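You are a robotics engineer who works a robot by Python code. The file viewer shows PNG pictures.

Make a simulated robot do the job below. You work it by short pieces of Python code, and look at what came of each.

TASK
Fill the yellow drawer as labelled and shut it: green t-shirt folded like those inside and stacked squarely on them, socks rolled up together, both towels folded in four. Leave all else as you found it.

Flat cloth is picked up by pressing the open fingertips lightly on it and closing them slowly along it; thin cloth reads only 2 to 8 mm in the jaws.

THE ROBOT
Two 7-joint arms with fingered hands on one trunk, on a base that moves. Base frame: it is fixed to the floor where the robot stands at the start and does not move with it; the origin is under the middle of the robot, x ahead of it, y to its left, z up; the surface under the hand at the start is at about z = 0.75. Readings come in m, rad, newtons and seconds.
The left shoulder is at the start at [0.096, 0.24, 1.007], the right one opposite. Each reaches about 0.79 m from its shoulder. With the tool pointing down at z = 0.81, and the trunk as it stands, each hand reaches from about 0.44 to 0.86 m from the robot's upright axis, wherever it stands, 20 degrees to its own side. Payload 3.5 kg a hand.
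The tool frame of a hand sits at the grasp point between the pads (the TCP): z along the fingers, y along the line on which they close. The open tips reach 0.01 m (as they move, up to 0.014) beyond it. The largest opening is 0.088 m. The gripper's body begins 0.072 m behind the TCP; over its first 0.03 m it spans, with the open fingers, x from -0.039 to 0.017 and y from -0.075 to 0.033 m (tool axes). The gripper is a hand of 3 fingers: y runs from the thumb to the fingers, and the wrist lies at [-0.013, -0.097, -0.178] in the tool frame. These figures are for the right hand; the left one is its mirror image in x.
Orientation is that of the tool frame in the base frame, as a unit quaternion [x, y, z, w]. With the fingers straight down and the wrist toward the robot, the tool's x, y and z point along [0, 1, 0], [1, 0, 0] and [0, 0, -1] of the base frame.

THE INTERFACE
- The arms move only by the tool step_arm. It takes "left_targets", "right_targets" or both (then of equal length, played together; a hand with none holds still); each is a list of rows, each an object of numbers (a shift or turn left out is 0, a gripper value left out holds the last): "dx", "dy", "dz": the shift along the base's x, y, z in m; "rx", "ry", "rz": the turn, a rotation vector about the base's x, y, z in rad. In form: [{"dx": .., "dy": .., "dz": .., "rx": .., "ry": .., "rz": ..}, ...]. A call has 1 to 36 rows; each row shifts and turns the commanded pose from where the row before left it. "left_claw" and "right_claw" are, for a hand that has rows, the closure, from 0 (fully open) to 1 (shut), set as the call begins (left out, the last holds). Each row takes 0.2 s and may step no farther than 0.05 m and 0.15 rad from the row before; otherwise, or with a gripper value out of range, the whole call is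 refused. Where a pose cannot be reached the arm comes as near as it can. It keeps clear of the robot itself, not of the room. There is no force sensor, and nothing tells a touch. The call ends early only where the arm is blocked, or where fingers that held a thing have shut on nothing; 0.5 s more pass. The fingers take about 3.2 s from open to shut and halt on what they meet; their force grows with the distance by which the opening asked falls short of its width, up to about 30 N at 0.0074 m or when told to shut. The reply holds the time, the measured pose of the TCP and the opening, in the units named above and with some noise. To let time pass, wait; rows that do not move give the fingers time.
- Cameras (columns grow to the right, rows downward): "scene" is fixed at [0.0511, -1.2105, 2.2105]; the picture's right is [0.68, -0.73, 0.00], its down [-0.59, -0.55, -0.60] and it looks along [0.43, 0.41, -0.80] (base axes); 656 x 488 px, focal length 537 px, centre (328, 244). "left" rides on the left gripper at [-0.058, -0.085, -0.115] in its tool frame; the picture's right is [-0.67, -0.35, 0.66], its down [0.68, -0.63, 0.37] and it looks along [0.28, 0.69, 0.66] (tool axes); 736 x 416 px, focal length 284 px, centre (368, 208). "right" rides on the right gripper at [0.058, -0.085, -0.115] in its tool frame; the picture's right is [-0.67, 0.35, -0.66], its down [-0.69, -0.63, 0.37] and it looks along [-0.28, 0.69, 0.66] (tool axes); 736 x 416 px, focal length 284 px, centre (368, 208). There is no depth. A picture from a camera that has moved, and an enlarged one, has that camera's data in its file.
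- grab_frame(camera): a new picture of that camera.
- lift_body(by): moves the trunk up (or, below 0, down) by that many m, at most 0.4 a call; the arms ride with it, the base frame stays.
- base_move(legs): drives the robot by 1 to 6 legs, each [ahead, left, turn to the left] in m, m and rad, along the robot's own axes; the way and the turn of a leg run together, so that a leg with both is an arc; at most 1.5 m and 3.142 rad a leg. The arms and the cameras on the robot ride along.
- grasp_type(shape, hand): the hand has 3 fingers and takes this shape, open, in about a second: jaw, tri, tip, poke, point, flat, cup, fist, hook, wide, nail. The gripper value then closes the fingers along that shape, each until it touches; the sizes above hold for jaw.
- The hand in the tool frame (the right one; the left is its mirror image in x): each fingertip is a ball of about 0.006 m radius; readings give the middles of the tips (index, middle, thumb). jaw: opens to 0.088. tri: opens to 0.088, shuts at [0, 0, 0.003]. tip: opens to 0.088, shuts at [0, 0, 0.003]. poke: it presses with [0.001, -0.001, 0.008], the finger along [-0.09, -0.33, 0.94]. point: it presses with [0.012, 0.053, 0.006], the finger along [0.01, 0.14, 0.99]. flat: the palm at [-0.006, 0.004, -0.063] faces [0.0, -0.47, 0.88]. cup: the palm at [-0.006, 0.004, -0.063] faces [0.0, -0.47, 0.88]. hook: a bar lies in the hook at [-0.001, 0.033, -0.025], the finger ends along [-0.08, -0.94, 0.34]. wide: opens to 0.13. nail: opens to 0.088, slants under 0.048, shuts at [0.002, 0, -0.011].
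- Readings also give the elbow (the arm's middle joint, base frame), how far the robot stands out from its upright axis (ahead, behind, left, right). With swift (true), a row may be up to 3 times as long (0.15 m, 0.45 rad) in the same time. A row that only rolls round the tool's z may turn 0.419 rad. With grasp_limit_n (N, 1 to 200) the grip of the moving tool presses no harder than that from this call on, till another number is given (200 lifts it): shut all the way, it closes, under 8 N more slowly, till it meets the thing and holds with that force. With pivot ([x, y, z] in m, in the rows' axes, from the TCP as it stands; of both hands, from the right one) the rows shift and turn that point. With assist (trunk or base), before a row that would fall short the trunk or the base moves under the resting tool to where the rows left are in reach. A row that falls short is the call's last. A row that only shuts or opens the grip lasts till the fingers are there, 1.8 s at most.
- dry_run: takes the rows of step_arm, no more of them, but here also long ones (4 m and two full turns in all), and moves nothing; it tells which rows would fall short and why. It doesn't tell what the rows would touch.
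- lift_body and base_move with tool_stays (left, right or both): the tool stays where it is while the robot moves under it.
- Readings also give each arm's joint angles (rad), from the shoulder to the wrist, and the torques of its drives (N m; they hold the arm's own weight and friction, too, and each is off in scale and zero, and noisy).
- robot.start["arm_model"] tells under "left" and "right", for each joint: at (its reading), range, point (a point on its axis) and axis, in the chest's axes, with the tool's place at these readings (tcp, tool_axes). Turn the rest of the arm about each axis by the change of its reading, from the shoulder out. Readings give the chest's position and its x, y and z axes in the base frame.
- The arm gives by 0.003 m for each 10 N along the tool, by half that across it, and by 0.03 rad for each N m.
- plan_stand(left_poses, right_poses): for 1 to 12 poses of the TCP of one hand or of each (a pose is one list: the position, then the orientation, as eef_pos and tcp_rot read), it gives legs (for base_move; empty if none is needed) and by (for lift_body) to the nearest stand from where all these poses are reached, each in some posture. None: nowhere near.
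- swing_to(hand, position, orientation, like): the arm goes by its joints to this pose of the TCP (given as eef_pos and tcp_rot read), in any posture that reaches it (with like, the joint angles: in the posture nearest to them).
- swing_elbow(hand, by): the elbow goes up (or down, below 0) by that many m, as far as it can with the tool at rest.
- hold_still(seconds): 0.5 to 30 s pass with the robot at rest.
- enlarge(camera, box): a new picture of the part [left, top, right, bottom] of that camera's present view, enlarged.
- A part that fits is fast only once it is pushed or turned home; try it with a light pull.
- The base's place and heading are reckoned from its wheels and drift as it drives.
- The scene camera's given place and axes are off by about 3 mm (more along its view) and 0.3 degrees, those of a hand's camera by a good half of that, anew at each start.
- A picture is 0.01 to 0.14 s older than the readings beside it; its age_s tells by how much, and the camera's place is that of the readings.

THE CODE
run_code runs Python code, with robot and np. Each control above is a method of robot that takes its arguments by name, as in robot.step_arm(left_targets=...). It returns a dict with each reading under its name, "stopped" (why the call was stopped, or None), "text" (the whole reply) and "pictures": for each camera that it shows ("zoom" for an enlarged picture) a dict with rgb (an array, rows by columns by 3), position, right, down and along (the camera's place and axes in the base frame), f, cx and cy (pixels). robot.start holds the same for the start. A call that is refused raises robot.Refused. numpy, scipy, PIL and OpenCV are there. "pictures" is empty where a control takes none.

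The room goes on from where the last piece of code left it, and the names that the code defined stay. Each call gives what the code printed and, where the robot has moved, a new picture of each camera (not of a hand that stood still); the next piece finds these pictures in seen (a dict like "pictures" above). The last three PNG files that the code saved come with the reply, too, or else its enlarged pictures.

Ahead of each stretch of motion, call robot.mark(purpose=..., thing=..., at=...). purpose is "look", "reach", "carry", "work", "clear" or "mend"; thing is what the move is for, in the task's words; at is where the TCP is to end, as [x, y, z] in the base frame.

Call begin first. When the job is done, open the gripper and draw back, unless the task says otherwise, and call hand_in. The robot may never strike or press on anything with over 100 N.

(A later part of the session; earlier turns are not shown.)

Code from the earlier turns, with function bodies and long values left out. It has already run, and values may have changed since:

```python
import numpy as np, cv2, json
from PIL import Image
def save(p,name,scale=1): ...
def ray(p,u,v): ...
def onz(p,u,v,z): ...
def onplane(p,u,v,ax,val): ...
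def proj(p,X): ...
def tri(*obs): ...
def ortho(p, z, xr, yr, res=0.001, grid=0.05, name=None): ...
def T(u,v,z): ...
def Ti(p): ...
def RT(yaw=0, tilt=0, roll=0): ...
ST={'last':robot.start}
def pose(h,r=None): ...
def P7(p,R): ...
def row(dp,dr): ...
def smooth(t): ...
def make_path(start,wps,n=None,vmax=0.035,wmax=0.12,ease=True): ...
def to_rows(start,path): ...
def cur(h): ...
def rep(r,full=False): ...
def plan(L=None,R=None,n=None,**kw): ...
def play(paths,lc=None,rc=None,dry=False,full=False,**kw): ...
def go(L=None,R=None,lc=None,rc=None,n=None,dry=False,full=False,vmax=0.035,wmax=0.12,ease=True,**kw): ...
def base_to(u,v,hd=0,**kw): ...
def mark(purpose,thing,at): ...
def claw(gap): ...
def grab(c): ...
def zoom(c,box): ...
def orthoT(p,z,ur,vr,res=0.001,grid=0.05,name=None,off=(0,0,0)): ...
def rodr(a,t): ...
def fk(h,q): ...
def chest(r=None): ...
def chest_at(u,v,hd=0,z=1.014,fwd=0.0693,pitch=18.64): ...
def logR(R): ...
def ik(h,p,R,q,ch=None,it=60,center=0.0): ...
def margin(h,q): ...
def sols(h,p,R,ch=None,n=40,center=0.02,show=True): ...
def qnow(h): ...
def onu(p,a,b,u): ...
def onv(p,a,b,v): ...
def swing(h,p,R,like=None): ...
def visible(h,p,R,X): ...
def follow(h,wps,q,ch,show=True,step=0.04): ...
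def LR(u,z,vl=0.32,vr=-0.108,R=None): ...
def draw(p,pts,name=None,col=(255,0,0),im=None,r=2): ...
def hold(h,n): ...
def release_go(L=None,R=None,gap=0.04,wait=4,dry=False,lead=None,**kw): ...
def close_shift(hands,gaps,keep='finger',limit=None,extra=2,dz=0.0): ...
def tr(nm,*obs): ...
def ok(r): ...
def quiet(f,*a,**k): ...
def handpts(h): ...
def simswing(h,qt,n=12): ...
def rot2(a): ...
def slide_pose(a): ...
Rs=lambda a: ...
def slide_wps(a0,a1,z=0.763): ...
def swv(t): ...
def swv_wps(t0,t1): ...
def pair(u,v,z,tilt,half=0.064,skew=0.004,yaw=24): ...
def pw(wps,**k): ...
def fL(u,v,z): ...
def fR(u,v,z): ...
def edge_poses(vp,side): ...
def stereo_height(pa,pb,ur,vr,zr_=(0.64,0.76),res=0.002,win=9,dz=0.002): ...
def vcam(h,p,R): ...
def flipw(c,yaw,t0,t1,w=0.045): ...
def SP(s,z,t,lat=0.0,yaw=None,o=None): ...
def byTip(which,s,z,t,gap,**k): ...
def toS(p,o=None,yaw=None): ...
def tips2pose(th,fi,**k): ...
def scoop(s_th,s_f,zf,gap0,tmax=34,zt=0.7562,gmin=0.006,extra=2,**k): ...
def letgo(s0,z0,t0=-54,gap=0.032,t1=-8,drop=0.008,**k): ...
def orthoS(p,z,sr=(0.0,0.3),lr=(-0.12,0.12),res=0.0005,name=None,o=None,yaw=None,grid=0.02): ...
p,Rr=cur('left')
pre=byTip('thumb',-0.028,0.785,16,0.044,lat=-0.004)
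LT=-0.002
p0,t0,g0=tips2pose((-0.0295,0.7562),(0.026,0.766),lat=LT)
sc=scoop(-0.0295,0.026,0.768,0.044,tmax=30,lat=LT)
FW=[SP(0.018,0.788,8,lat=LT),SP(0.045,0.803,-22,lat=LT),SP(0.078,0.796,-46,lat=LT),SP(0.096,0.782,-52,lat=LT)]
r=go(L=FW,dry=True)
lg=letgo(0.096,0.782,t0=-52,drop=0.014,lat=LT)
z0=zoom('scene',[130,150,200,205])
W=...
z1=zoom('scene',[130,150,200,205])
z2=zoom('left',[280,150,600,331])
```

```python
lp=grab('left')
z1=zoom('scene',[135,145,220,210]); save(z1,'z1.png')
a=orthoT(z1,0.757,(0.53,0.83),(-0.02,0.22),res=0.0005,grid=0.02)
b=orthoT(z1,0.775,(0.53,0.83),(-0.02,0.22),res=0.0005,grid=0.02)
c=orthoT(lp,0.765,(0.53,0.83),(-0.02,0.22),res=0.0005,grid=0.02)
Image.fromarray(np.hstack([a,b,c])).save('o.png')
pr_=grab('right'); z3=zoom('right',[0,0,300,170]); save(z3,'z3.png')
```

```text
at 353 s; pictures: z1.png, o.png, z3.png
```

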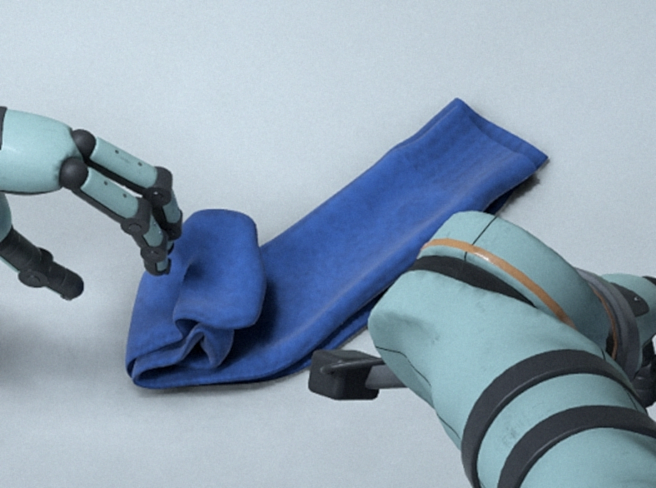

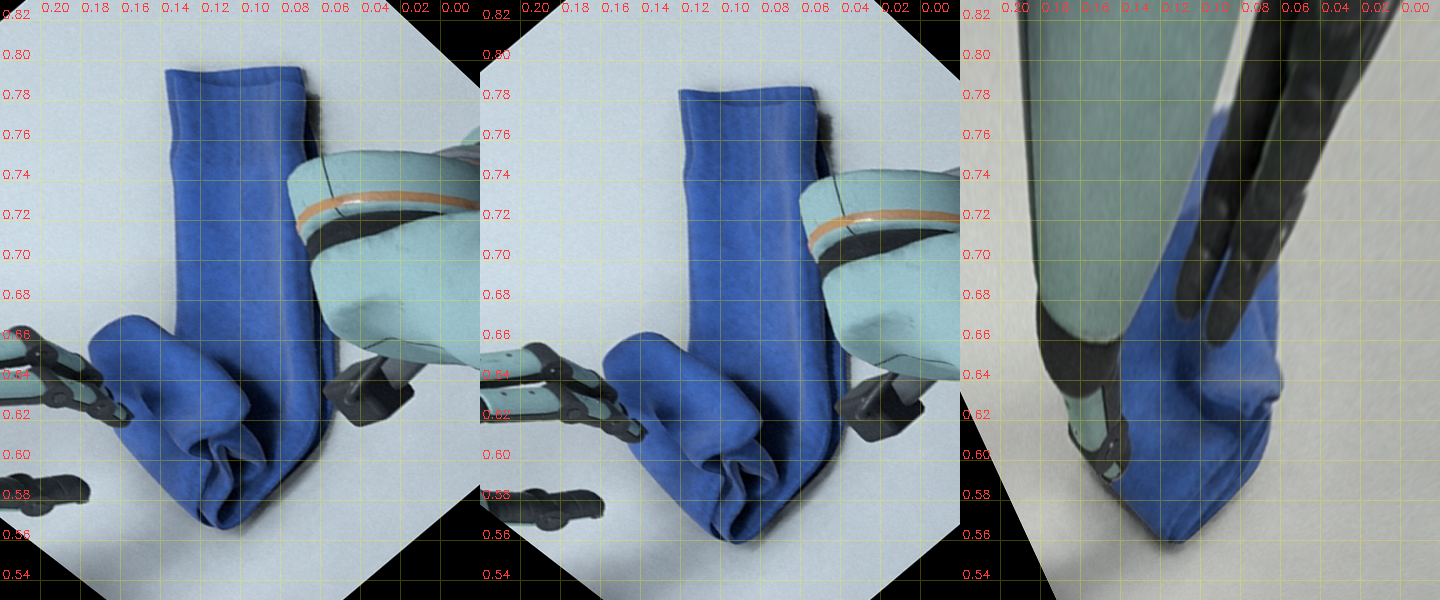

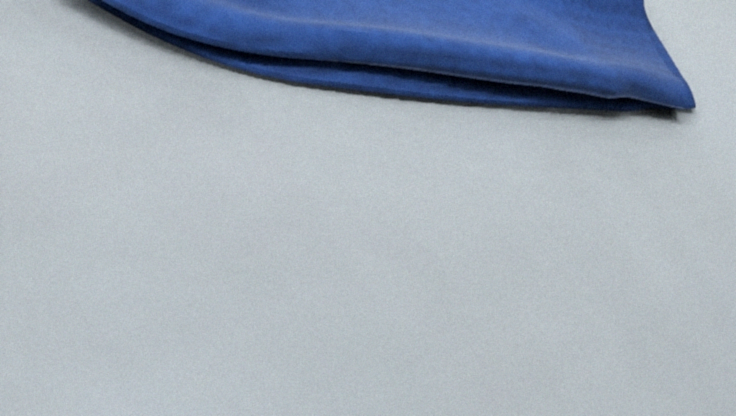

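```python
K=dict(o=np.array([0.59,0.139]),yaw=-45,lat=0.003)
p0,t0,g0=tips2pose((-0.013,0.7562),(0.031,0.7695),**K);print(t0,g0)
sc=scoop(-0.013,0.031,0.771,0.034,tmax=30,gmin=0.009,**K)
go(L=[p0],vmax=0.012)
z0=zoom('scene',[130,150,200,205]); save(z0,'z0.png')
play({'left':sc},lc=1,grasp_limit_n=16)
print(ST['last']['left_fingertips'],toS(Ti(pose('left')[0]),K['o'],K['yaw']))
z1=zoom('scene',[130,150,200,205]); save(z1,'z1.png')
z2=zoom('left',[280,150,600,331]); save(z2,'z2.png')
```

```text
16.818635141652585 0.03346618322201658
t=353.8 stopped=None
  L uvz=[0.5976, 0.1343, 0.7671] gap=0.0333 elbow=[0.29, 0.43, 0.9] err=[-0.4, -0.9, 1.3] 0.3deg
  R uvz=[0.6521, -0.1725, 0.8511] gap=0.0406 elbow=[0.44, -0.47, 1.1]
  base uv=[0.153, -0.015] hd=-0.3 chest=[0.178, -0.015, 1.119] trunk=[-0.198, 0.257]
  >> left joints allow a turn about the tool's z of: [5.411, -1.396]
t=355.6 stopped=None
  L uvz=[0.606, 0.1251, 0.7667] gap=0.0000 elbow=[0.26, 0.43, 0.9] err=[-0.5, -1.6, 2.4] 0.1deg
  R uvz=[0.652, -0.1725, 0.851] gap=0.0406 elbow=[0.44, -0.47, 1.1]
  base uv=[0.153, -0.015] hd=-0.3 chest=[0.177, -0.015, 1.119] trunk=[-0.198, 0.257]
  >> left joints allow a turn about the tool's z of: [0.175, -1.047]
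[[-0.0034, 0.0027, 0.0037], [0.0092, 0.0039, 0.0043], [-0.0006, -0.01, 0.0029]] [0.0211 0.0015 0.7667]
at 357 s; pictures: scene, left, z0.png, z1.png, z2.png
```

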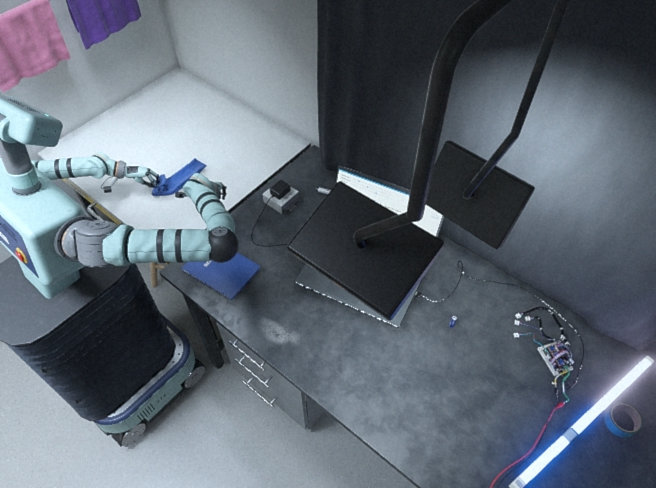

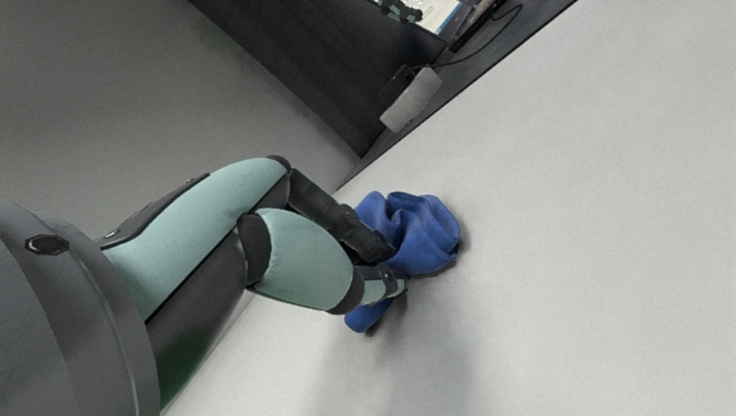

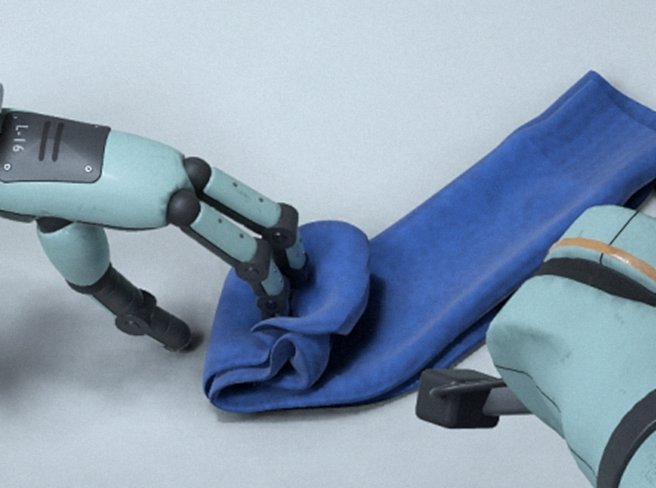

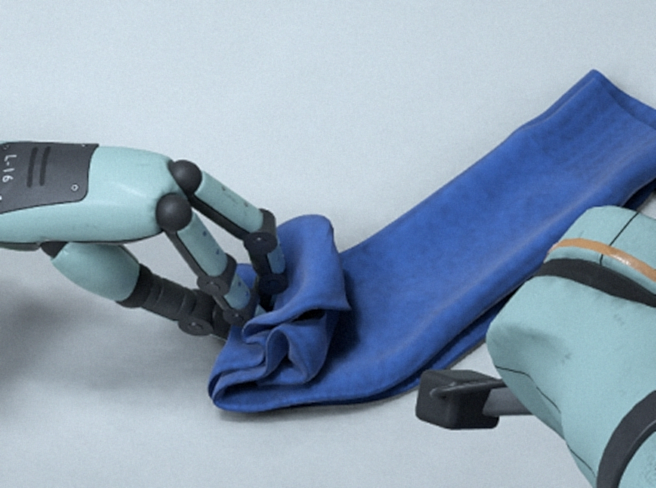

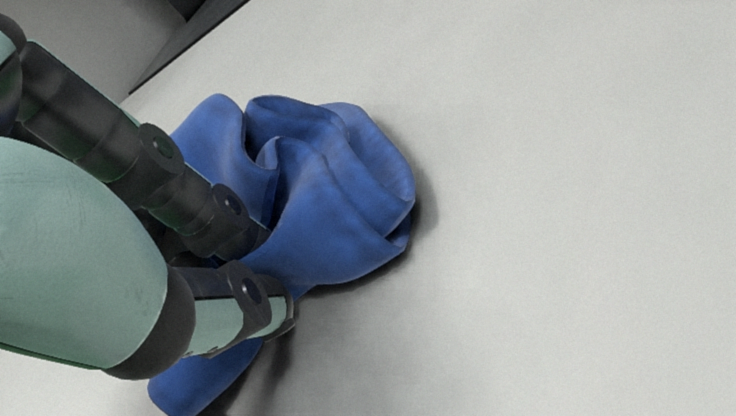

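```python
mark('work','socks',T(0.635,0.095,0.79))
W=[(T(0.575,0.126,0.774),RT(-44,20)),(T(0.562,0.122,0.798),RT(-38,-4)),(T(0.582,0.112,0.818),RT(-26,-32))]
r=go(L=W+[(T(0.615,0.10,0.808),RT(-12,-48)),(T(0.64,0.095,0.79),RT(-4,-52))],dry=True)
if ok(r): go(L=W,vmax=0.014,full=True)
z1=zoom('scene',[120,145,200,205]); save(z1,'z1.png')
z2=zoom('left',[240,150,600,353]); save(z2,'z2.png')
z3=zoom('right',[0,0,300,170]); save(z3,'z3.png')
```

```text
dry 16 rows: every row is in reach
left fingertips at the last pose, as now bent (base frame): [[0.633, 0.123, 0.787], [0.632, 0.138, 0.788], [0.624, 0.128, 0.797]]
t=360.4 stopped=None
  L uvz=[0.582, 0.1106, 0.8185] gap=0.0000 elbow=[0.45, 0.36, 0.97] err=[0.0, -1.4, 0.5] 0.2deg
    q=[0.951, 0.705, -0.789, 1.899, 1.777, -2.183, 1.44] tau=[11.26, 3.6, 5.3, 3.23, -0.09, 0.03, 0.0]
  R uvz=[0.6524, -0.173, 0.8509] gap=0.0406 elbow=[0.44, -0.47, 1.1]
    q=[1.283, 1.178, -1.312, 2.086, 1.115, -1.086, 1.307] tau=[11.55, 4.48, 6.1, 1.43, -0.21, 0.11, -0.02]
  base uv=[0.153, -0.015] hd=-0.4 chest=[0.178, -0.016, 1.12] trunk=[-0.198, 0.257]
  >> left joints allow a turn about the tool's z of: [1.745, -1.92]
at 360 s; pictures: scene, left, z1.png, z2.png, z3.png
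```

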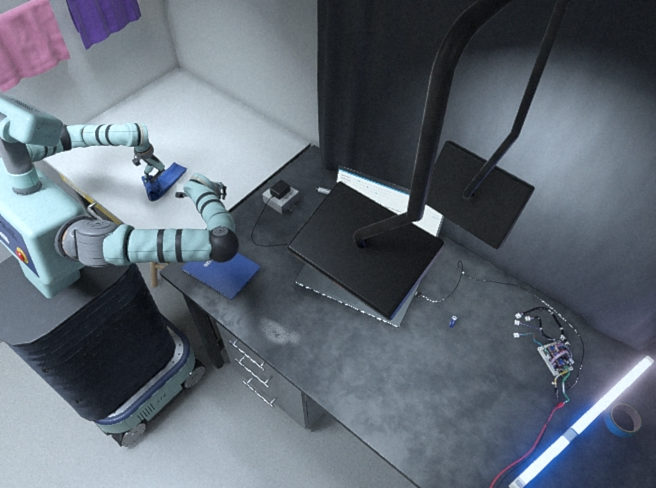

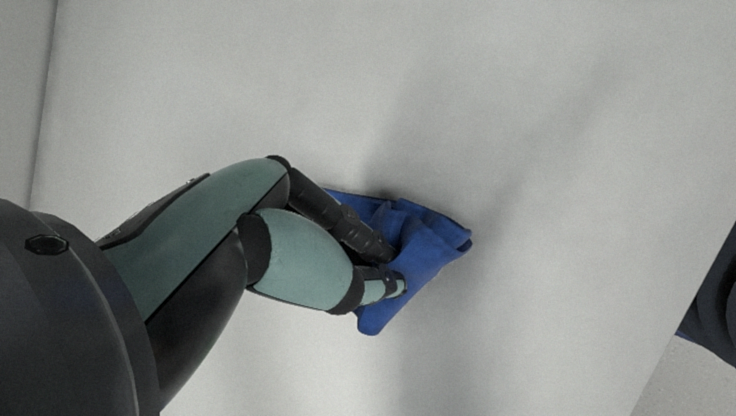

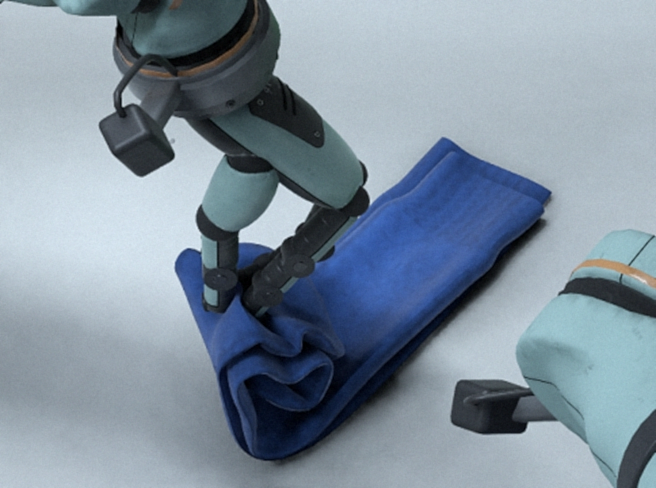

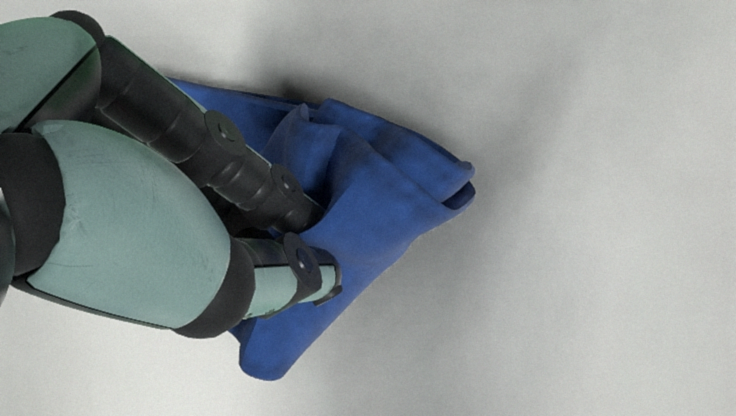

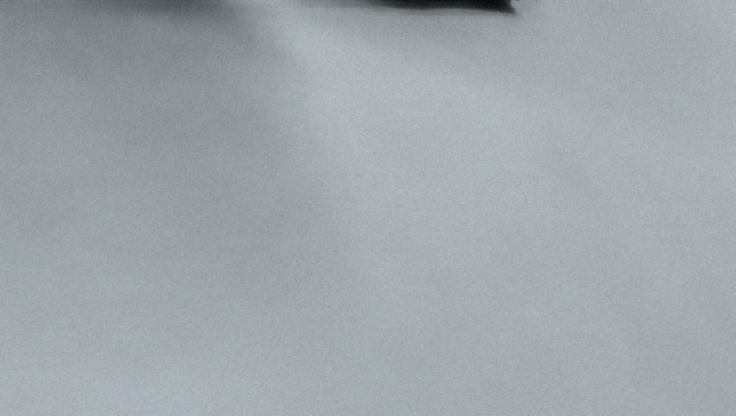

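```python
for nm,a,z in(('cuffL',(445,137),0.757),('cuffR',(551,195),0.757),('hingeR',(258,458),0.753),('legR',(420,325),0.755),('legL',(370,205),0.757)):
    print(nm,np.round(Ti(onz(z1,*a,z)),3))
tr('topL',(z1,180,256),(z2,262,378)); tr('topR',(z1,222,372),(z2,470,190)); tr('front',(z1,341,352),(z2,304,106))
im=orthoT(z1,0.757,(0.5,0.78),(0.0,0.24),res=0.0005,grid=0.02,name='o.png')
```

```text
cuffL [0.732 0.181 0.757]
cuffR [0.738 0.114 0.757]
hingeR [0.55  0.093 0.753]
legR [0.647 0.099 0.755]
legL [0.68  0.173 0.757]
topL [0.5738 0.1462 0.8263] [0.0003, 0.0003]
topR [0.5447 0.0825 0.8213] [0.0, 0.0]
front [0.5986 0.0821 0.7889] [0.0003, 0.0003]
at 360 s; pictures: o.png
```

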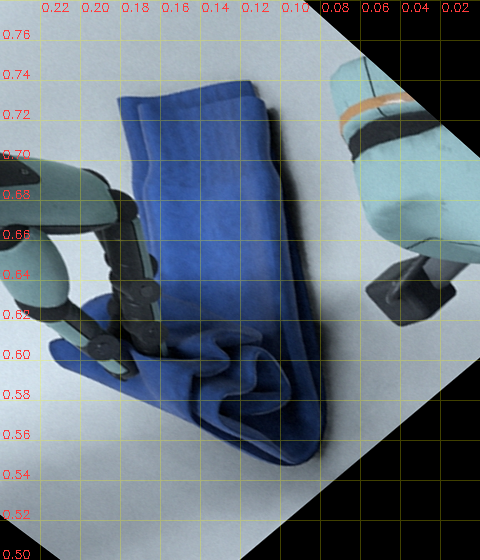

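```python
W=[(T(0.60,0.118,0.805),RT(-8,-47)),(T(0.617,0.126,0.789),RT(8,-55))]
r=go(L=W,dry=True)
if ok(r): go(L=W,vmax=0.01,full=True)
z1=zoom('scene',[125,145,205,205]); save(z1,'z1.png')
z2=zoom('left',[240,150,600,353]); save(z2,'z2.png')
```

```text
dry 7 rows: every row is in reach
left fingertips at the last pose, as now bent (base frame): [[0.609, 0.153, 0.787], [0.605, 0.167, 0.79], [0.6, 0.156, 0.797]]
t=362.2 stopped=None
  L uvz=[0.6171, 0.1249, 0.7894] gap=0.0000 elbow=[0.48, 0.33, 0.99] err=[0.1, -1.1, 0.4] 0.1deg
    q=[1.091, 0.654, -0.894, 1.351, 2.112, -2.187, 1.719] tau=[14.19, 4.25, 5.0, 2.86, 0.03, 0.05, 0.01]
  R uvz=[0.6524, -0.1728, 0.851] gap=0.0406 elbow=[0.44, -0.47, 1.1]
    q=[1.285, 1.182, -1.311, 2.089, 1.117, -1.087, 1.309] tau=[10.92, 4.55, 6.1, 1.43, -0.22, 0.12, -0.06]
  base uv=[0.153, -0.015] hd=-0.4 chest=[0.179, -0.015, 1.119] trunk=[-0.198, 0.257]
  >> left joints allow a turn about the tool's z of: [1.745, -1.047]
at 363 s; pictures: scene, left, z1.png, z2.png
```

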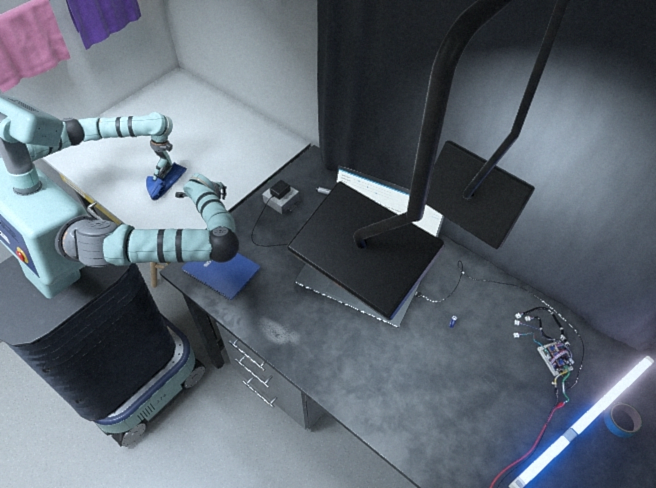

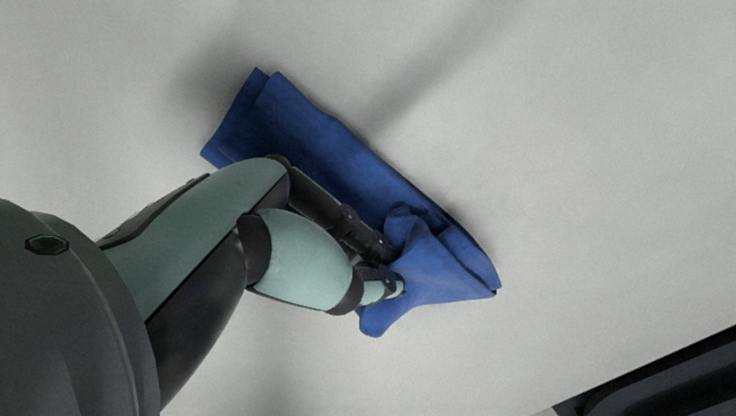

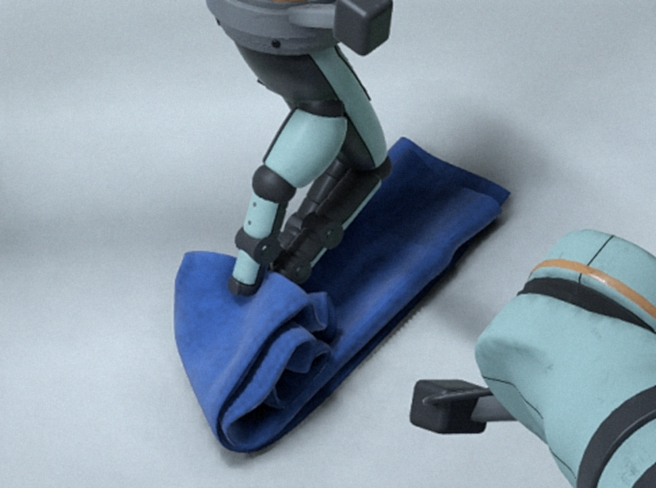

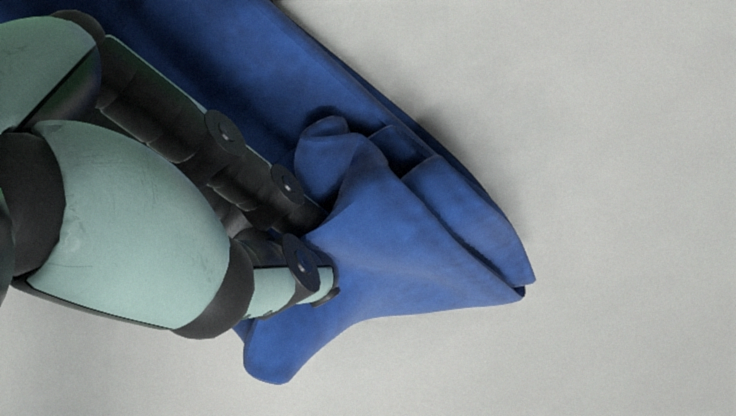

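```python
K=dict(o=np.array([0.617,0.126]),yaw=8)
lg=letgo(0.0,0.789,t0=-55,drop=0.014,**K)
play({'left':lg},lc=claw(0.036),grasp_limit_n=1)
z0=zoom('scene',[125,145,205,205]); save(z0,'z0.png')
mark('reach','socks',T(0.58,0.125,0.768))
W=[byTip('thumb',-0.005,0.81,-4,0.036,**K),byTip('thumb',-0.035,0.818,8,0.036,o=K['o'],yaw=-4),byTip('thumb',-0.065,0.80,16,0.036,o=K['o'],yaw=-12)]
go(L=W,vmax=0.02,full=True)
z1=zoom('scene',[125,145,205,205]); save(z1,'z1.png')
lp=grab('left')
a=orthoT(z1,0.757,(0.5,0.78),(0.02,0.22),res=0.0005,grid=0.02)
b=orthoT(z1,0.78,(0.5,0.78),(0.02,0.22),res=0.0005,grid=0.02)
c=orthoT(lp,0.765,(0.5,0.78),(0.02,0.22),res=0.0005,grid=0.02)
Image.fromarray(np.hstack([a,b,c])).save('o.png')
```

```text
t=364.8 stopped=None
  L uvz=[0.6354, 0.1283, 0.7827] gap=0.0351 elbow=[0.42, 0.38, 0.95] err=[-0.3, -0.4, 0.6] 0.3deg
  R uvz=[0.6523, -0.1728, 0.851] gap=0.0406 elbow=[0.44, -0.47, 1.1]
  base uv=[0.153, -0.015] hd=-0.4 chest=[0.178, -0.015, 1.119] trunk=[-0.198, 0.257]
  >> left joints allow a turn about the tool's z of: [5.411, -0.698]
t=366.8 stopped=None
  L uvz=[0.5757, 0.1341, 0.8103] gap=0.0351 elbow=[0.35, 0.45, 0.96] err=[0.1, -0.7, 0.7] 0.3deg
    q=[0.592, 1.007, -0.967, 2.4, 0.438, -1.515, 1.702] tau=[7.08, 4.46, 4.44, 3.78, -0.41, -0.12, 0.06]
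  R uvz=[0.6525, -0.1726, 0.8508] gap=0.0406 elbow=[0.44, -0.47, 1.1]
    q=[1.285, 1.178, -1.312, 2.084, 1.119, -1.086, 1.306] tau=[11.34, 4.87, 6.3, 1.68, -0.21, 0.04, -0.01]
  base uv=[0.153, -0.015] hd=-0.3 chest=[0.178, -0.015, 1.119] trunk=[-0.198, 0.257]
  >> left joints allow a turn about the tool's z of: [1.222, -1.396]
at 367 s; pictures: scene, left, z0.png, z1.png, o.png
```

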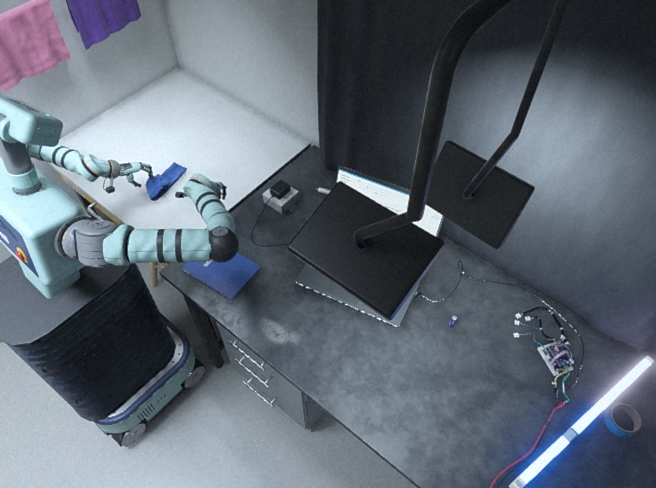

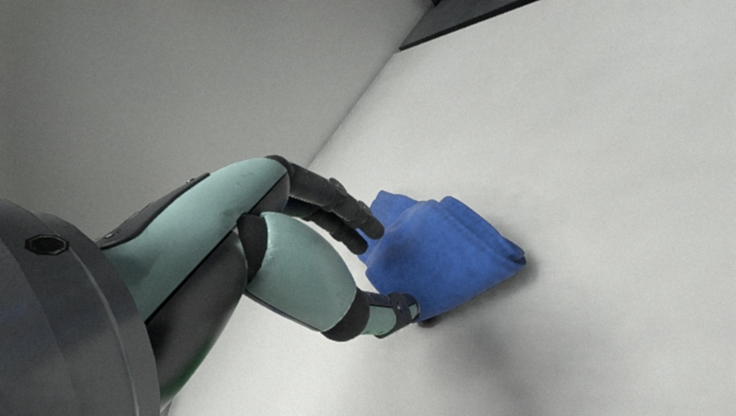

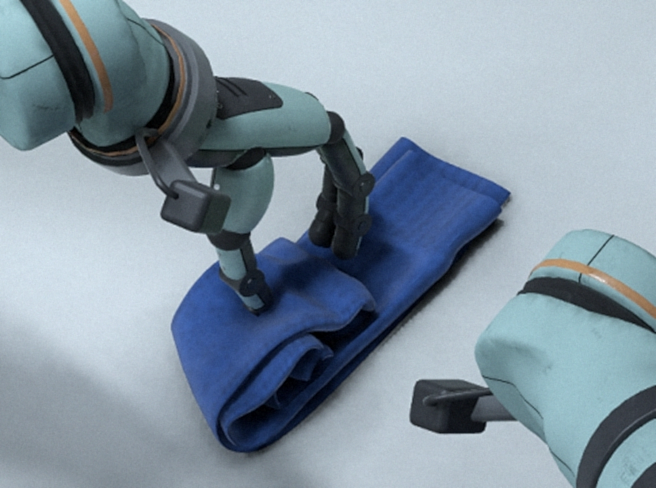

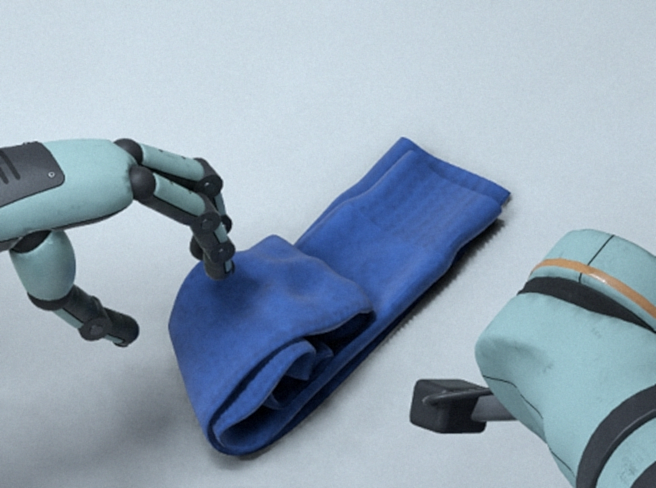

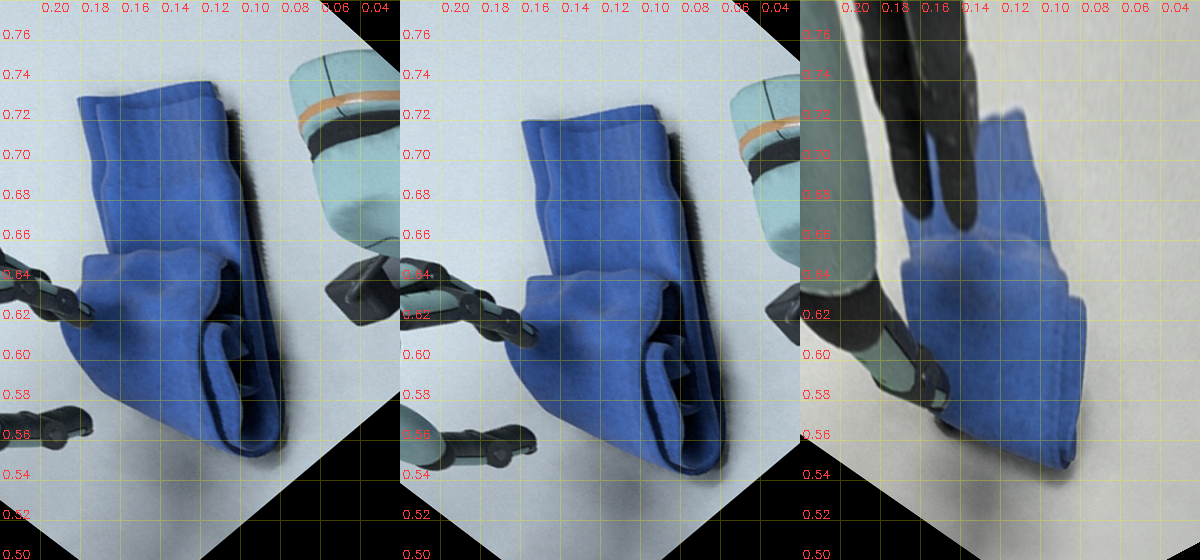

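```python
K=dict(o=np.array([0.560,0.124]),yaw=-20,lat=0.0)
p0,t0,g0=tips2pose((-0.011,0.7562),(0.036,0.7715),**K);print(t0,g0)
sc=scoop(-0.011,0.036,0.773,0.036,tmax=28,gmin=0.009,**K)
FW=[(T(0.565,0.113,0.777),RT(-20,14)),(T(0.555,0.112,0.797),RT(-16,-8)),(T(0.578,0.114,0.815),RT(-6,-34)),(T(0.608,0.119,0.81),RT(2,-50)),(T(0.628,0.122,0.796),RT(6,-56))]
r=go(L=[p0,sc[-1]]+FW,dry=True)
if ok(r):
    go(L=[p0],vmax=0.012)
    play({'left':sc},lc=1,grasp_limit_n=16)
    print(ST['last']['left_fingertips'],toS(Ti(pose('left')[0]),K['o'],K['yaw']))
    z0=zoom('scene',[120,150,190,205]); save(z0,'z0.png')
    mark('work','socks',FW[-1][0])
    go(L=FW[:3],vmax=0.014,full=True)
    z1=zoom('scene',[120,150,190,205]); save(z1,'z1.png')
    z2=zoom('left',[240,150,600,353]); save(z2,'z2.png')
```

```text
18.031722226960056 0.036927623855491976
dry 19 rows: every row is in reach
left fingertips at the last pose, as now bent (base frame): [[0.632, 0.151, 0.775], [0.63, 0.165, 0.775], [0.605, 0.152, 0.816]]
t=368.2 stopped=None
  L uvz=[0.5708, 0.119, 0.768] gap=0.0351 elbow=[0.35, 0.45, 0.95] err=[-0.3, -1.0, 1.2] 0.4deg
  R uvz=[0.6522, -0.1725, 0.851] gap=0.0406 elbow=[0.44, -0.47, 1.1]
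  base uv=[0.153, -0.015] hd=-0.3 chest=[0.177, -0.015, 1.12] trunk=[-0.198, 0.257]
  >> left joints allow a turn about the tool's z of: [4.014, -1.571]
t=370.2 stopped=None
  L uvz=[0.5837, 0.1143, 0.767] gap=0.0021 elbow=[0.32, 0.45, 0.93] err=[-0.1, -1.0, 3.0] 0.4deg
  R uvz=[0.652, -0.1725, 0.8509] gap=0.0406 elbow=[0.44, -0.47, 1.1]
  base uv=[0.153, -0.015] hd=-0.3 chest=[0.177, -0.015, 1.12] trunk=[-0.198, 0.257]
  >> left joints allow a turn about the tool's z of: [4.189, -1.571]
[[-0.0052, 0.0051, 0.0047], [0.0087, 0.0079, 0.0044], [0.0007, -0.0111, 0.0026]] [ 0.0256 -0.001   0.767 ]
t=373.3 stopped=None
  L uvz=[0.5779, 0.1134, 0.8163] gap=0.0000 elbow=[0.47, 0.38, 1.02] err=[-0.1, -0.6, 1.3] 0.2deg
    q=[1.131, 0.864, -1.051, 1.915, 1.801, -1.915, 1.738] tau=[12.0, 4.41, 5.49, 2.02, -0.06, -0.04, -0.03]
  R uvz=[0.6521, -0.1727, 0.8511] gap=0.0406 elbow=[0.44, -0.47, 1.1]
    q=[1.285, 1.182, -1.311, 2.089, 1.119, -1.087, 1.307] tau=[11.34, 4.98, 6.27, 1.13, -0.22, 0.11, -0.01]
  base uv=[0.153, -0.015] hd=-0.3 chest=[0.179, -0.015, 1.119] trunk=[-0.198, 0.257]
  >> left joints allow a turn about the tool's z of: [1.92, -1.571]
at 373 s; pictures: scene, left, z0.png, z1.png, z2.png
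```

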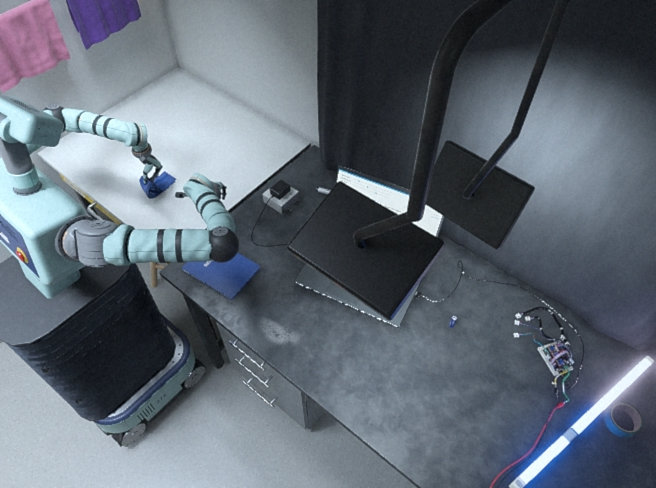

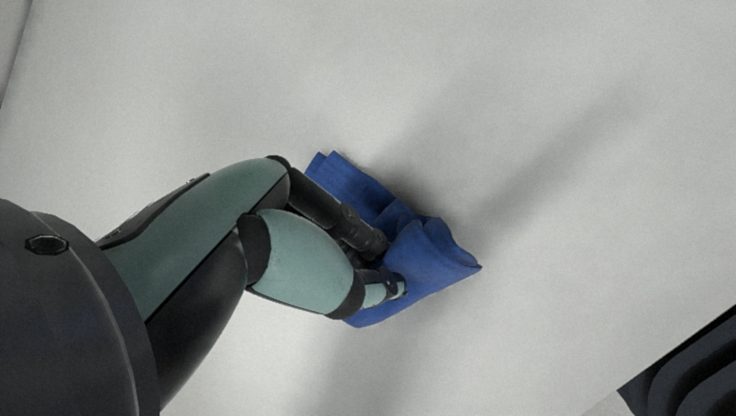

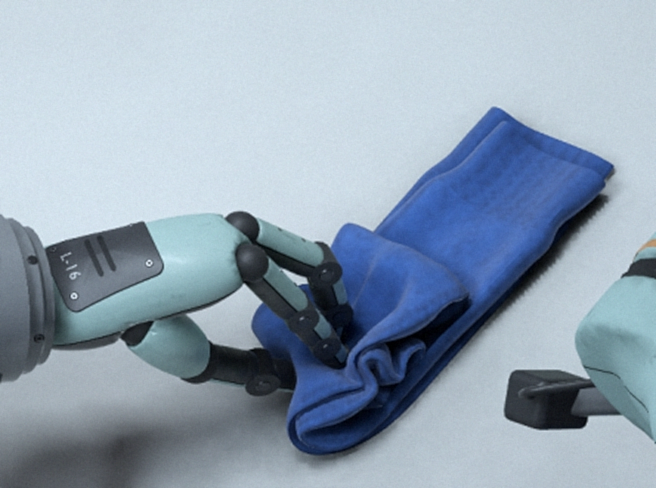

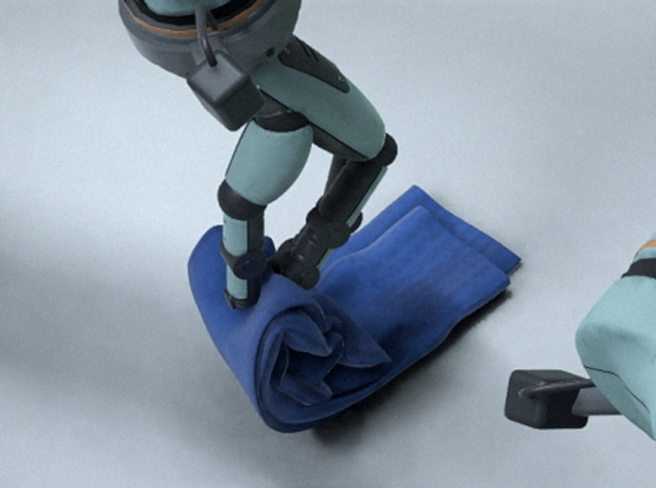

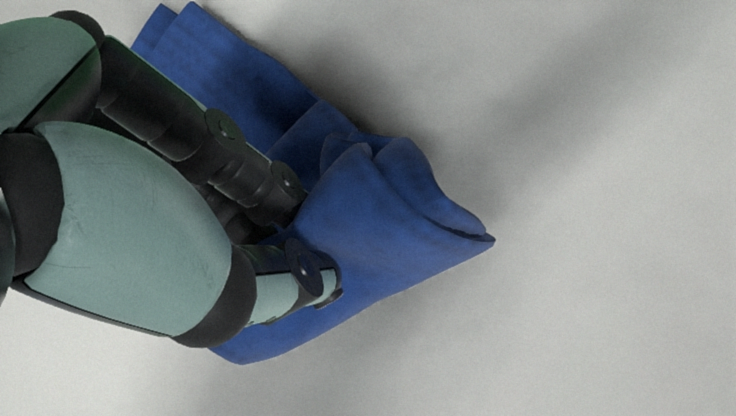

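```python
for nm,a,z in(('cuffL',(415,185),0.755),('cuffR',(521,261),0.755),('hingeR',(292,432),0.765)):
    print(nm,np.round(Ti(onz(z1,*a,z)),3))
W=[(T(0.60,0.119,0.809),RT(2,-50)),(T(0.617,0.124,0.794),RT(8,-57))]
r=go(L=W,dry=True)
if ok(r): go(L=W,vmax=0.01,full=True)
z1=zoom('scene',[125,150,195,205]); save(z1,'z1.png')
z2=zoom('left',[240,150,600,353]); save(z2,'z2.png')
```

```text
cuffL [0.678 0.173 0.755]
cuffR [0.678 0.105 0.755]
hingeR [0.552 0.094 0.765]
dry 5 rows: every row is in reach
left fingertips at the last pose, as now bent (base frame): [[0.609, 0.15, 0.79], [0.608, 0.165, 0.79], [0.601, 0.154, 0.804]]
t=375.1 stopped=None
  L uvz=[0.6171, 0.123, 0.7948] gap=0.0000 elbow=[0.5, 0.34, 1.02] err=[0.1, -1.0, 0.8] 0.3deg
    q=[1.223, 0.716, -1.117, 1.328, 2.206, -2.011, 1.632] tau=[13.9, 4.92, 5.61, 1.96, 0.09, 0.05, 0.01]
  R uvz=[0.6524, -0.1729, 0.8509] gap=0.0406 elbow=[0.44, -0.47, 1.1]
    q=[1.285, 1.182, -1.311, 2.091, 1.117, -1.087, 1.309] tau=[11.14, 5.25, 6.36, 1.62, -0.21, 0.17, -0.06]
  base uv=[0.153, -0.015] hd=-0.3 chest=[0.179, -0.016, 1.119] trunk=[-0.198, 0.257]
  >> left joints allow a turn about the tool's z of: [1.745, -1.047]
at 375 s; pictures: scene, left, z1.png, z2.png
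```

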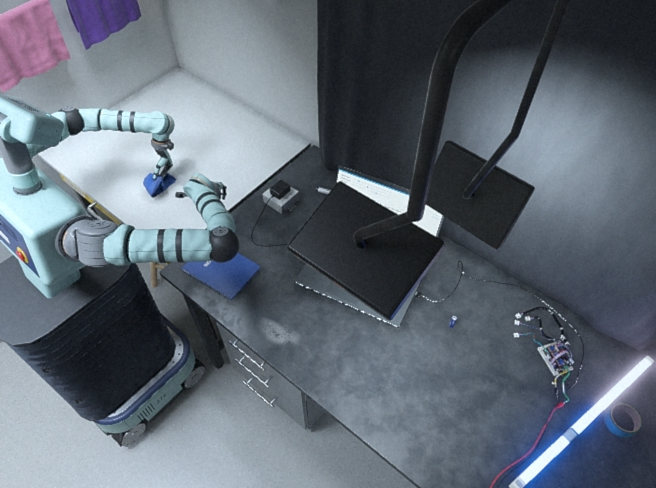

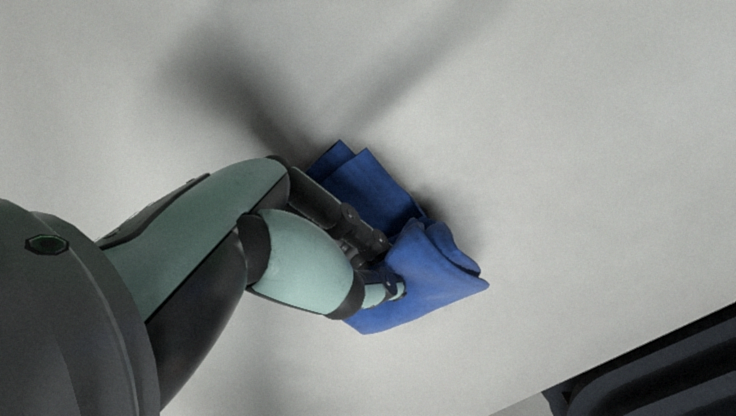

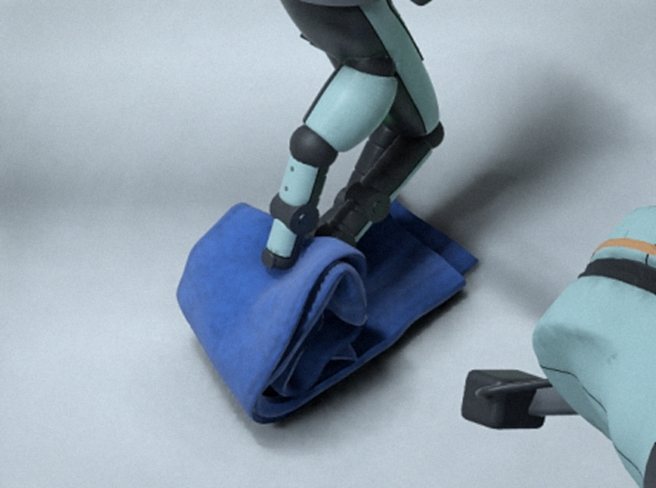

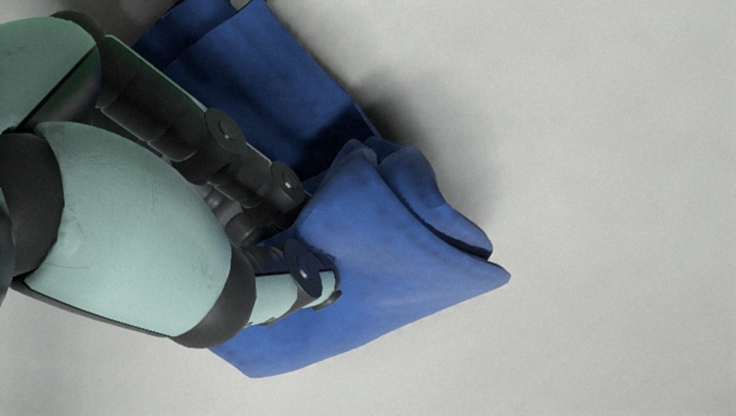

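```python
K=dict(o=np.array([0.627,0.1255]),yaw=8)
lg=[SP(-0.004,0.79,-57,**K),SP(0,0.787,-56,**K)]+letgo(0.0,0.787,t0=-56,drop=0.010,**K)
paths={'left':lg[:2]}
play(paths)
play({'left':lg[2:]},lc=claw(0.04),grasp_limit_n=1)
z0=zoom('scene',[125,150,195,205]); save(z0,'z0.png')
mark('clear','socks',T(0.60,0.125,0.83))
W=[byTip('thumb',-0.005,0.815,-4,0.04,**K),byTip('thumb',-0.05,0.825,8,0.04,o=K['o'],yaw=0)]
go(L=W,vmax=0.02,full=True)
z1=zoom('scene',[125,150,195,205]); save(z1,'z1.png')
lp=grab('left')
a=orthoT(z1,0.757,(0.52,0.72),(0.04,0.22),res=0.0005,grid=0.02)
b=orthoT(z1,0.785,(0.52,0.72),(0.04,0.22),res=0.0005,grid=0.02)
c=orthoT(lp,0.77,(0.52,0.72),(0.04,0.22),res=0.0005,grid=0.02)
Image.fromarray(np.hstack([a,b,c])).save('o.png')
```

```text
t=375.9 stopped=None
  L uvz=[0.6267, 0.1246, 0.7877] gap=0.0000 elbow=[0.5, 0.33, 1.02] err=[-0.3, -0.9, 0.7] 0.2deg
  R uvz=[0.6523, -0.1728, 0.851] gap=0.0406 elbow=[0.44, -0.47, 1.1]
  base uv=[0.153, -0.015] hd=-0.3 chest=[0.179, -0.016, 1.119] trunk=[-0.198, 0.257]
  >> left joints allow a turn about the tool's z of: [1.571, -1.047]
t=377.8 stopped=None
  L uvz=[0.6462, 0.127, 0.785] gap=0.0406 elbow=[0.45, 0.39, 1.0] err=[0.3, -1.2, 0.7] 0.2deg
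  R uvz=[0.6524, -0.1727, 0.8509] gap=0.0406 elbow=[0.44, -0.47, 1.1]
  base uv=[0.153, -0.015] hd=-0.3 chest=[0.179, -0.015, 1.119] trunk=[-0.198, 0.257]
  >> left joints allow a turn about the tool's z of: [5.411, -0.698]
t=379.3 stopped=None
  L uvz=[0.6031, 0.1254, 0.8332] gap=0.0406 elbow=[0.43, 0.42, 1.0] err=[0.3, -0.1, 1.5] 0.2deg
    q=[0.953, 0.974, -1.112, 2.325, 0.892, -1.854, 2.08] tau=[9.71, 4.52, 5.17, 2.54, -0.45, -0.12, -0.03]
  R uvz=[0.6522, -0.1726, 0.851] gap=0.0406 elbow=[0.44, -0.47, 1.1]
    q=[1.285, 1.18, -1.311, 2.087, 1.119, -1.086, 1.306] tau=[11.62, 4.38, 6.14, 1.35, -0.25, 0.07, -0.01]
  base uv=[0.153, -0.015] hd=-0.4 chest=[0.178, -0.015, 1.119] trunk=[-0.198, 0.257]
  >> left joints allow a turn about the tool's z of: [1.222, -0.524]
at 379 s; pictures: scene, left, z0.png, z1.png, o.png
```

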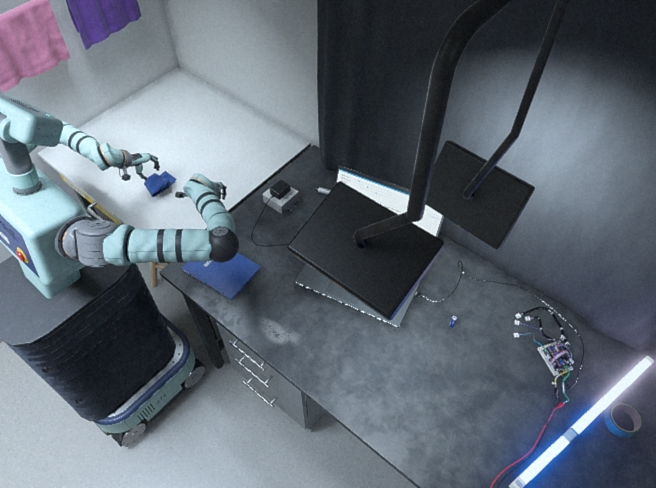

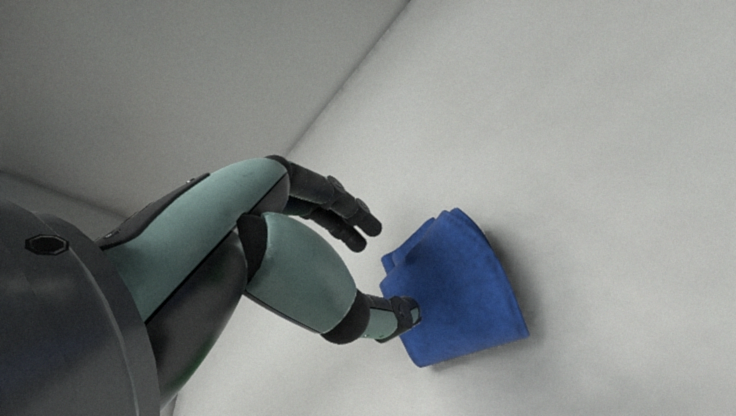

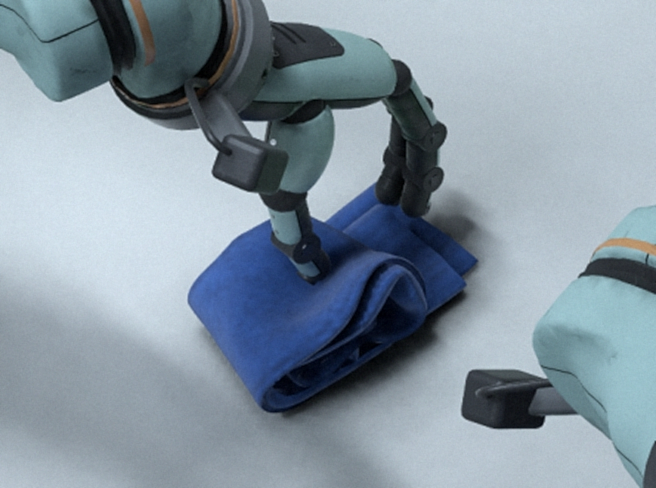

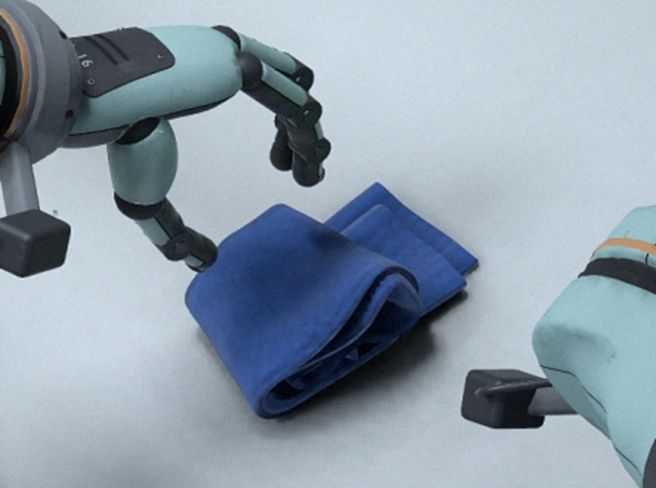

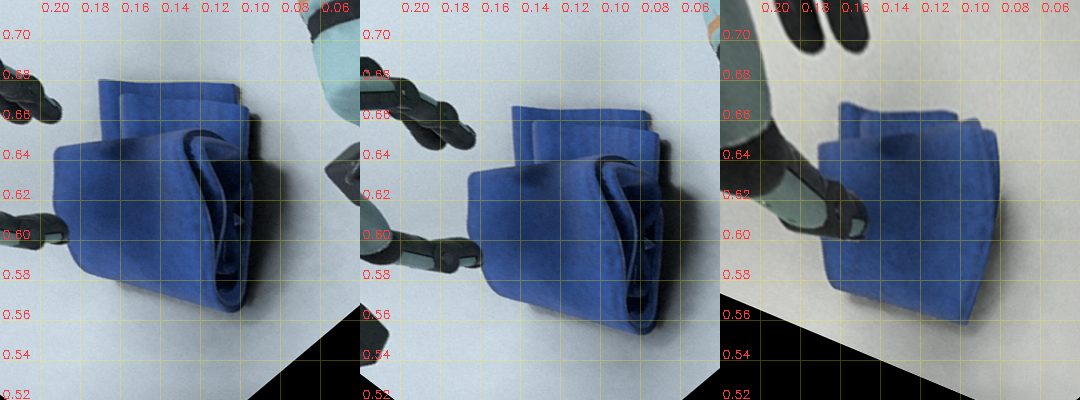

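```python
K=dict(o=np.array([0.571,0.136]),yaw=-12,lat=0.0)
pre=byTip('thumb',-0.014,0.79,14,0.04,**K)
p0,t0,g0=tips2pose((-0.013,0.7562),(0.036,0.7745),**K);print(t0,g0)
sc=scoop(-0.013,0.036,0.775,0.04,tmax=28,gmin=0.011,**K)
FW=[(T(0.578,0.130,0.779),RT(-12,14)),(T(0.57,0.130,0.798),RT(-9,-8)),(T(0.592,0.130,0.816),RT(-4,-34)),(T(0.616,0.131,0.811),RT(0,-50)),(T(0.636,0.132,0.794),RT(3,-57))]
r=go(L=[pre,p0,sc[-1]]+FW,dry=True)
if ok(r):
    mark('reach','socks',p0[0])
    go(L=[pre,p0],vmax=0.016)
    play({'left':sc},lc=1,grasp_limit_n=16)
    print(ST['last']['left_fingertips'],toS(Ti(pose('left')[0]),K['o'],K['yaw']))
    z0=zoom('scene',[125,150,195,205]); save(z0,'z0.png')
    mark('work','socks',FW[-1][0])
    go(L=FW[:3],vmax=0.014,full=True)
    z1=zoom('scene',[125,150,195,205]); save(z1,'z1.png')
    z2=zoom('left',[240,150,600,353]); save(z2,'z2.png')
```

```text
20.479120970193353 0.03980573582313893
dry 20 rows: every row is in reach
left fingertips at the last pose, as now bent (base frame): [[0.641, 0.162, 0.772], [0.639, 0.175, 0.772], [0.612, 0.163, 0.817]]
t=381.0 stopped=None
  L uvz=[0.5815, 0.1331, 0.7698] gap=0.0408 elbow=[0.37, 0.45, 0.98] err=[0.1, -0.6, 1.6] 0.2deg
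  R uvz=[0.6521, -0.1725, 0.8508] gap=0.0406 elbow=[0.44, -0.47, 1.1]
  base uv=[0.153, -0.015] hd=-0.3 chest=[0.178, -0.015, 1.119] trunk=[-0.198, 0.257]
  >> left joints allow a turn about the tool's z of: [5.411, -1.745]
t=383.2 stopped=None
  L uvz=[0.595, 0.13, 0.7688] gap=0.0068 elbow=[0.37, 0.45, 0.96] err=[0.1, -0.9, 4.3] 0.4deg
  R uvz=[0.6519, -0.1727, 0.851] gap=0.0406 elbow=[0.44, -0.47, 1.1]
  base uv=[0.153, -0.015] hd=-0.4 chest=[0.177, -0.016, 1.119] trunk=[-0.198, 0.257]
  >> left joints allow a turn about the tool's z of: [5.236, -1.745]
[[-0.0051, 0.0079, 0.0035], [0.0087, 0.0101, 0.0026], [-0.0007, -0.0105, 0.0014]] [ 0.0247 -0.0009  0.7688]
t=386.0 stopped=None
  L uvz=[0.5914, 0.1296, 0.8169] gap=0.0021 elbow=[0.48, 0.39, 1.06] err=[-0.6, -0.4, 0.9] 0.1deg
    q=[1.253, 0.949, -1.208, 1.88, 1.808, -1.723, 1.655] tau=[12.8, 3.95, 5.75, 1.32, -0.01, -0.02, -0.01]
  R uvz=[0.6521, -0.1725, 0.8512] gap=0.0406 elbow=[0.44, -0.47, 1.1]
    q=[1.285, 1.182, -1.311, 2.091, 1.119, -1.087, 1.309] tau=[11.03, 5.13, 6.19, 1.16, -0.25, 0.18, -0.07]
  base uv=[0.153, -0.015] hd=-0.3 chest=[0.179, -0.015, 1.119] trunk=[-0.198, 0.257]
  >> left joints allow a turn about the tool's z of: [1.92, -1.571]
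at 386 s; pictures: scene, left, z0.png, z1.png, z2.png
```

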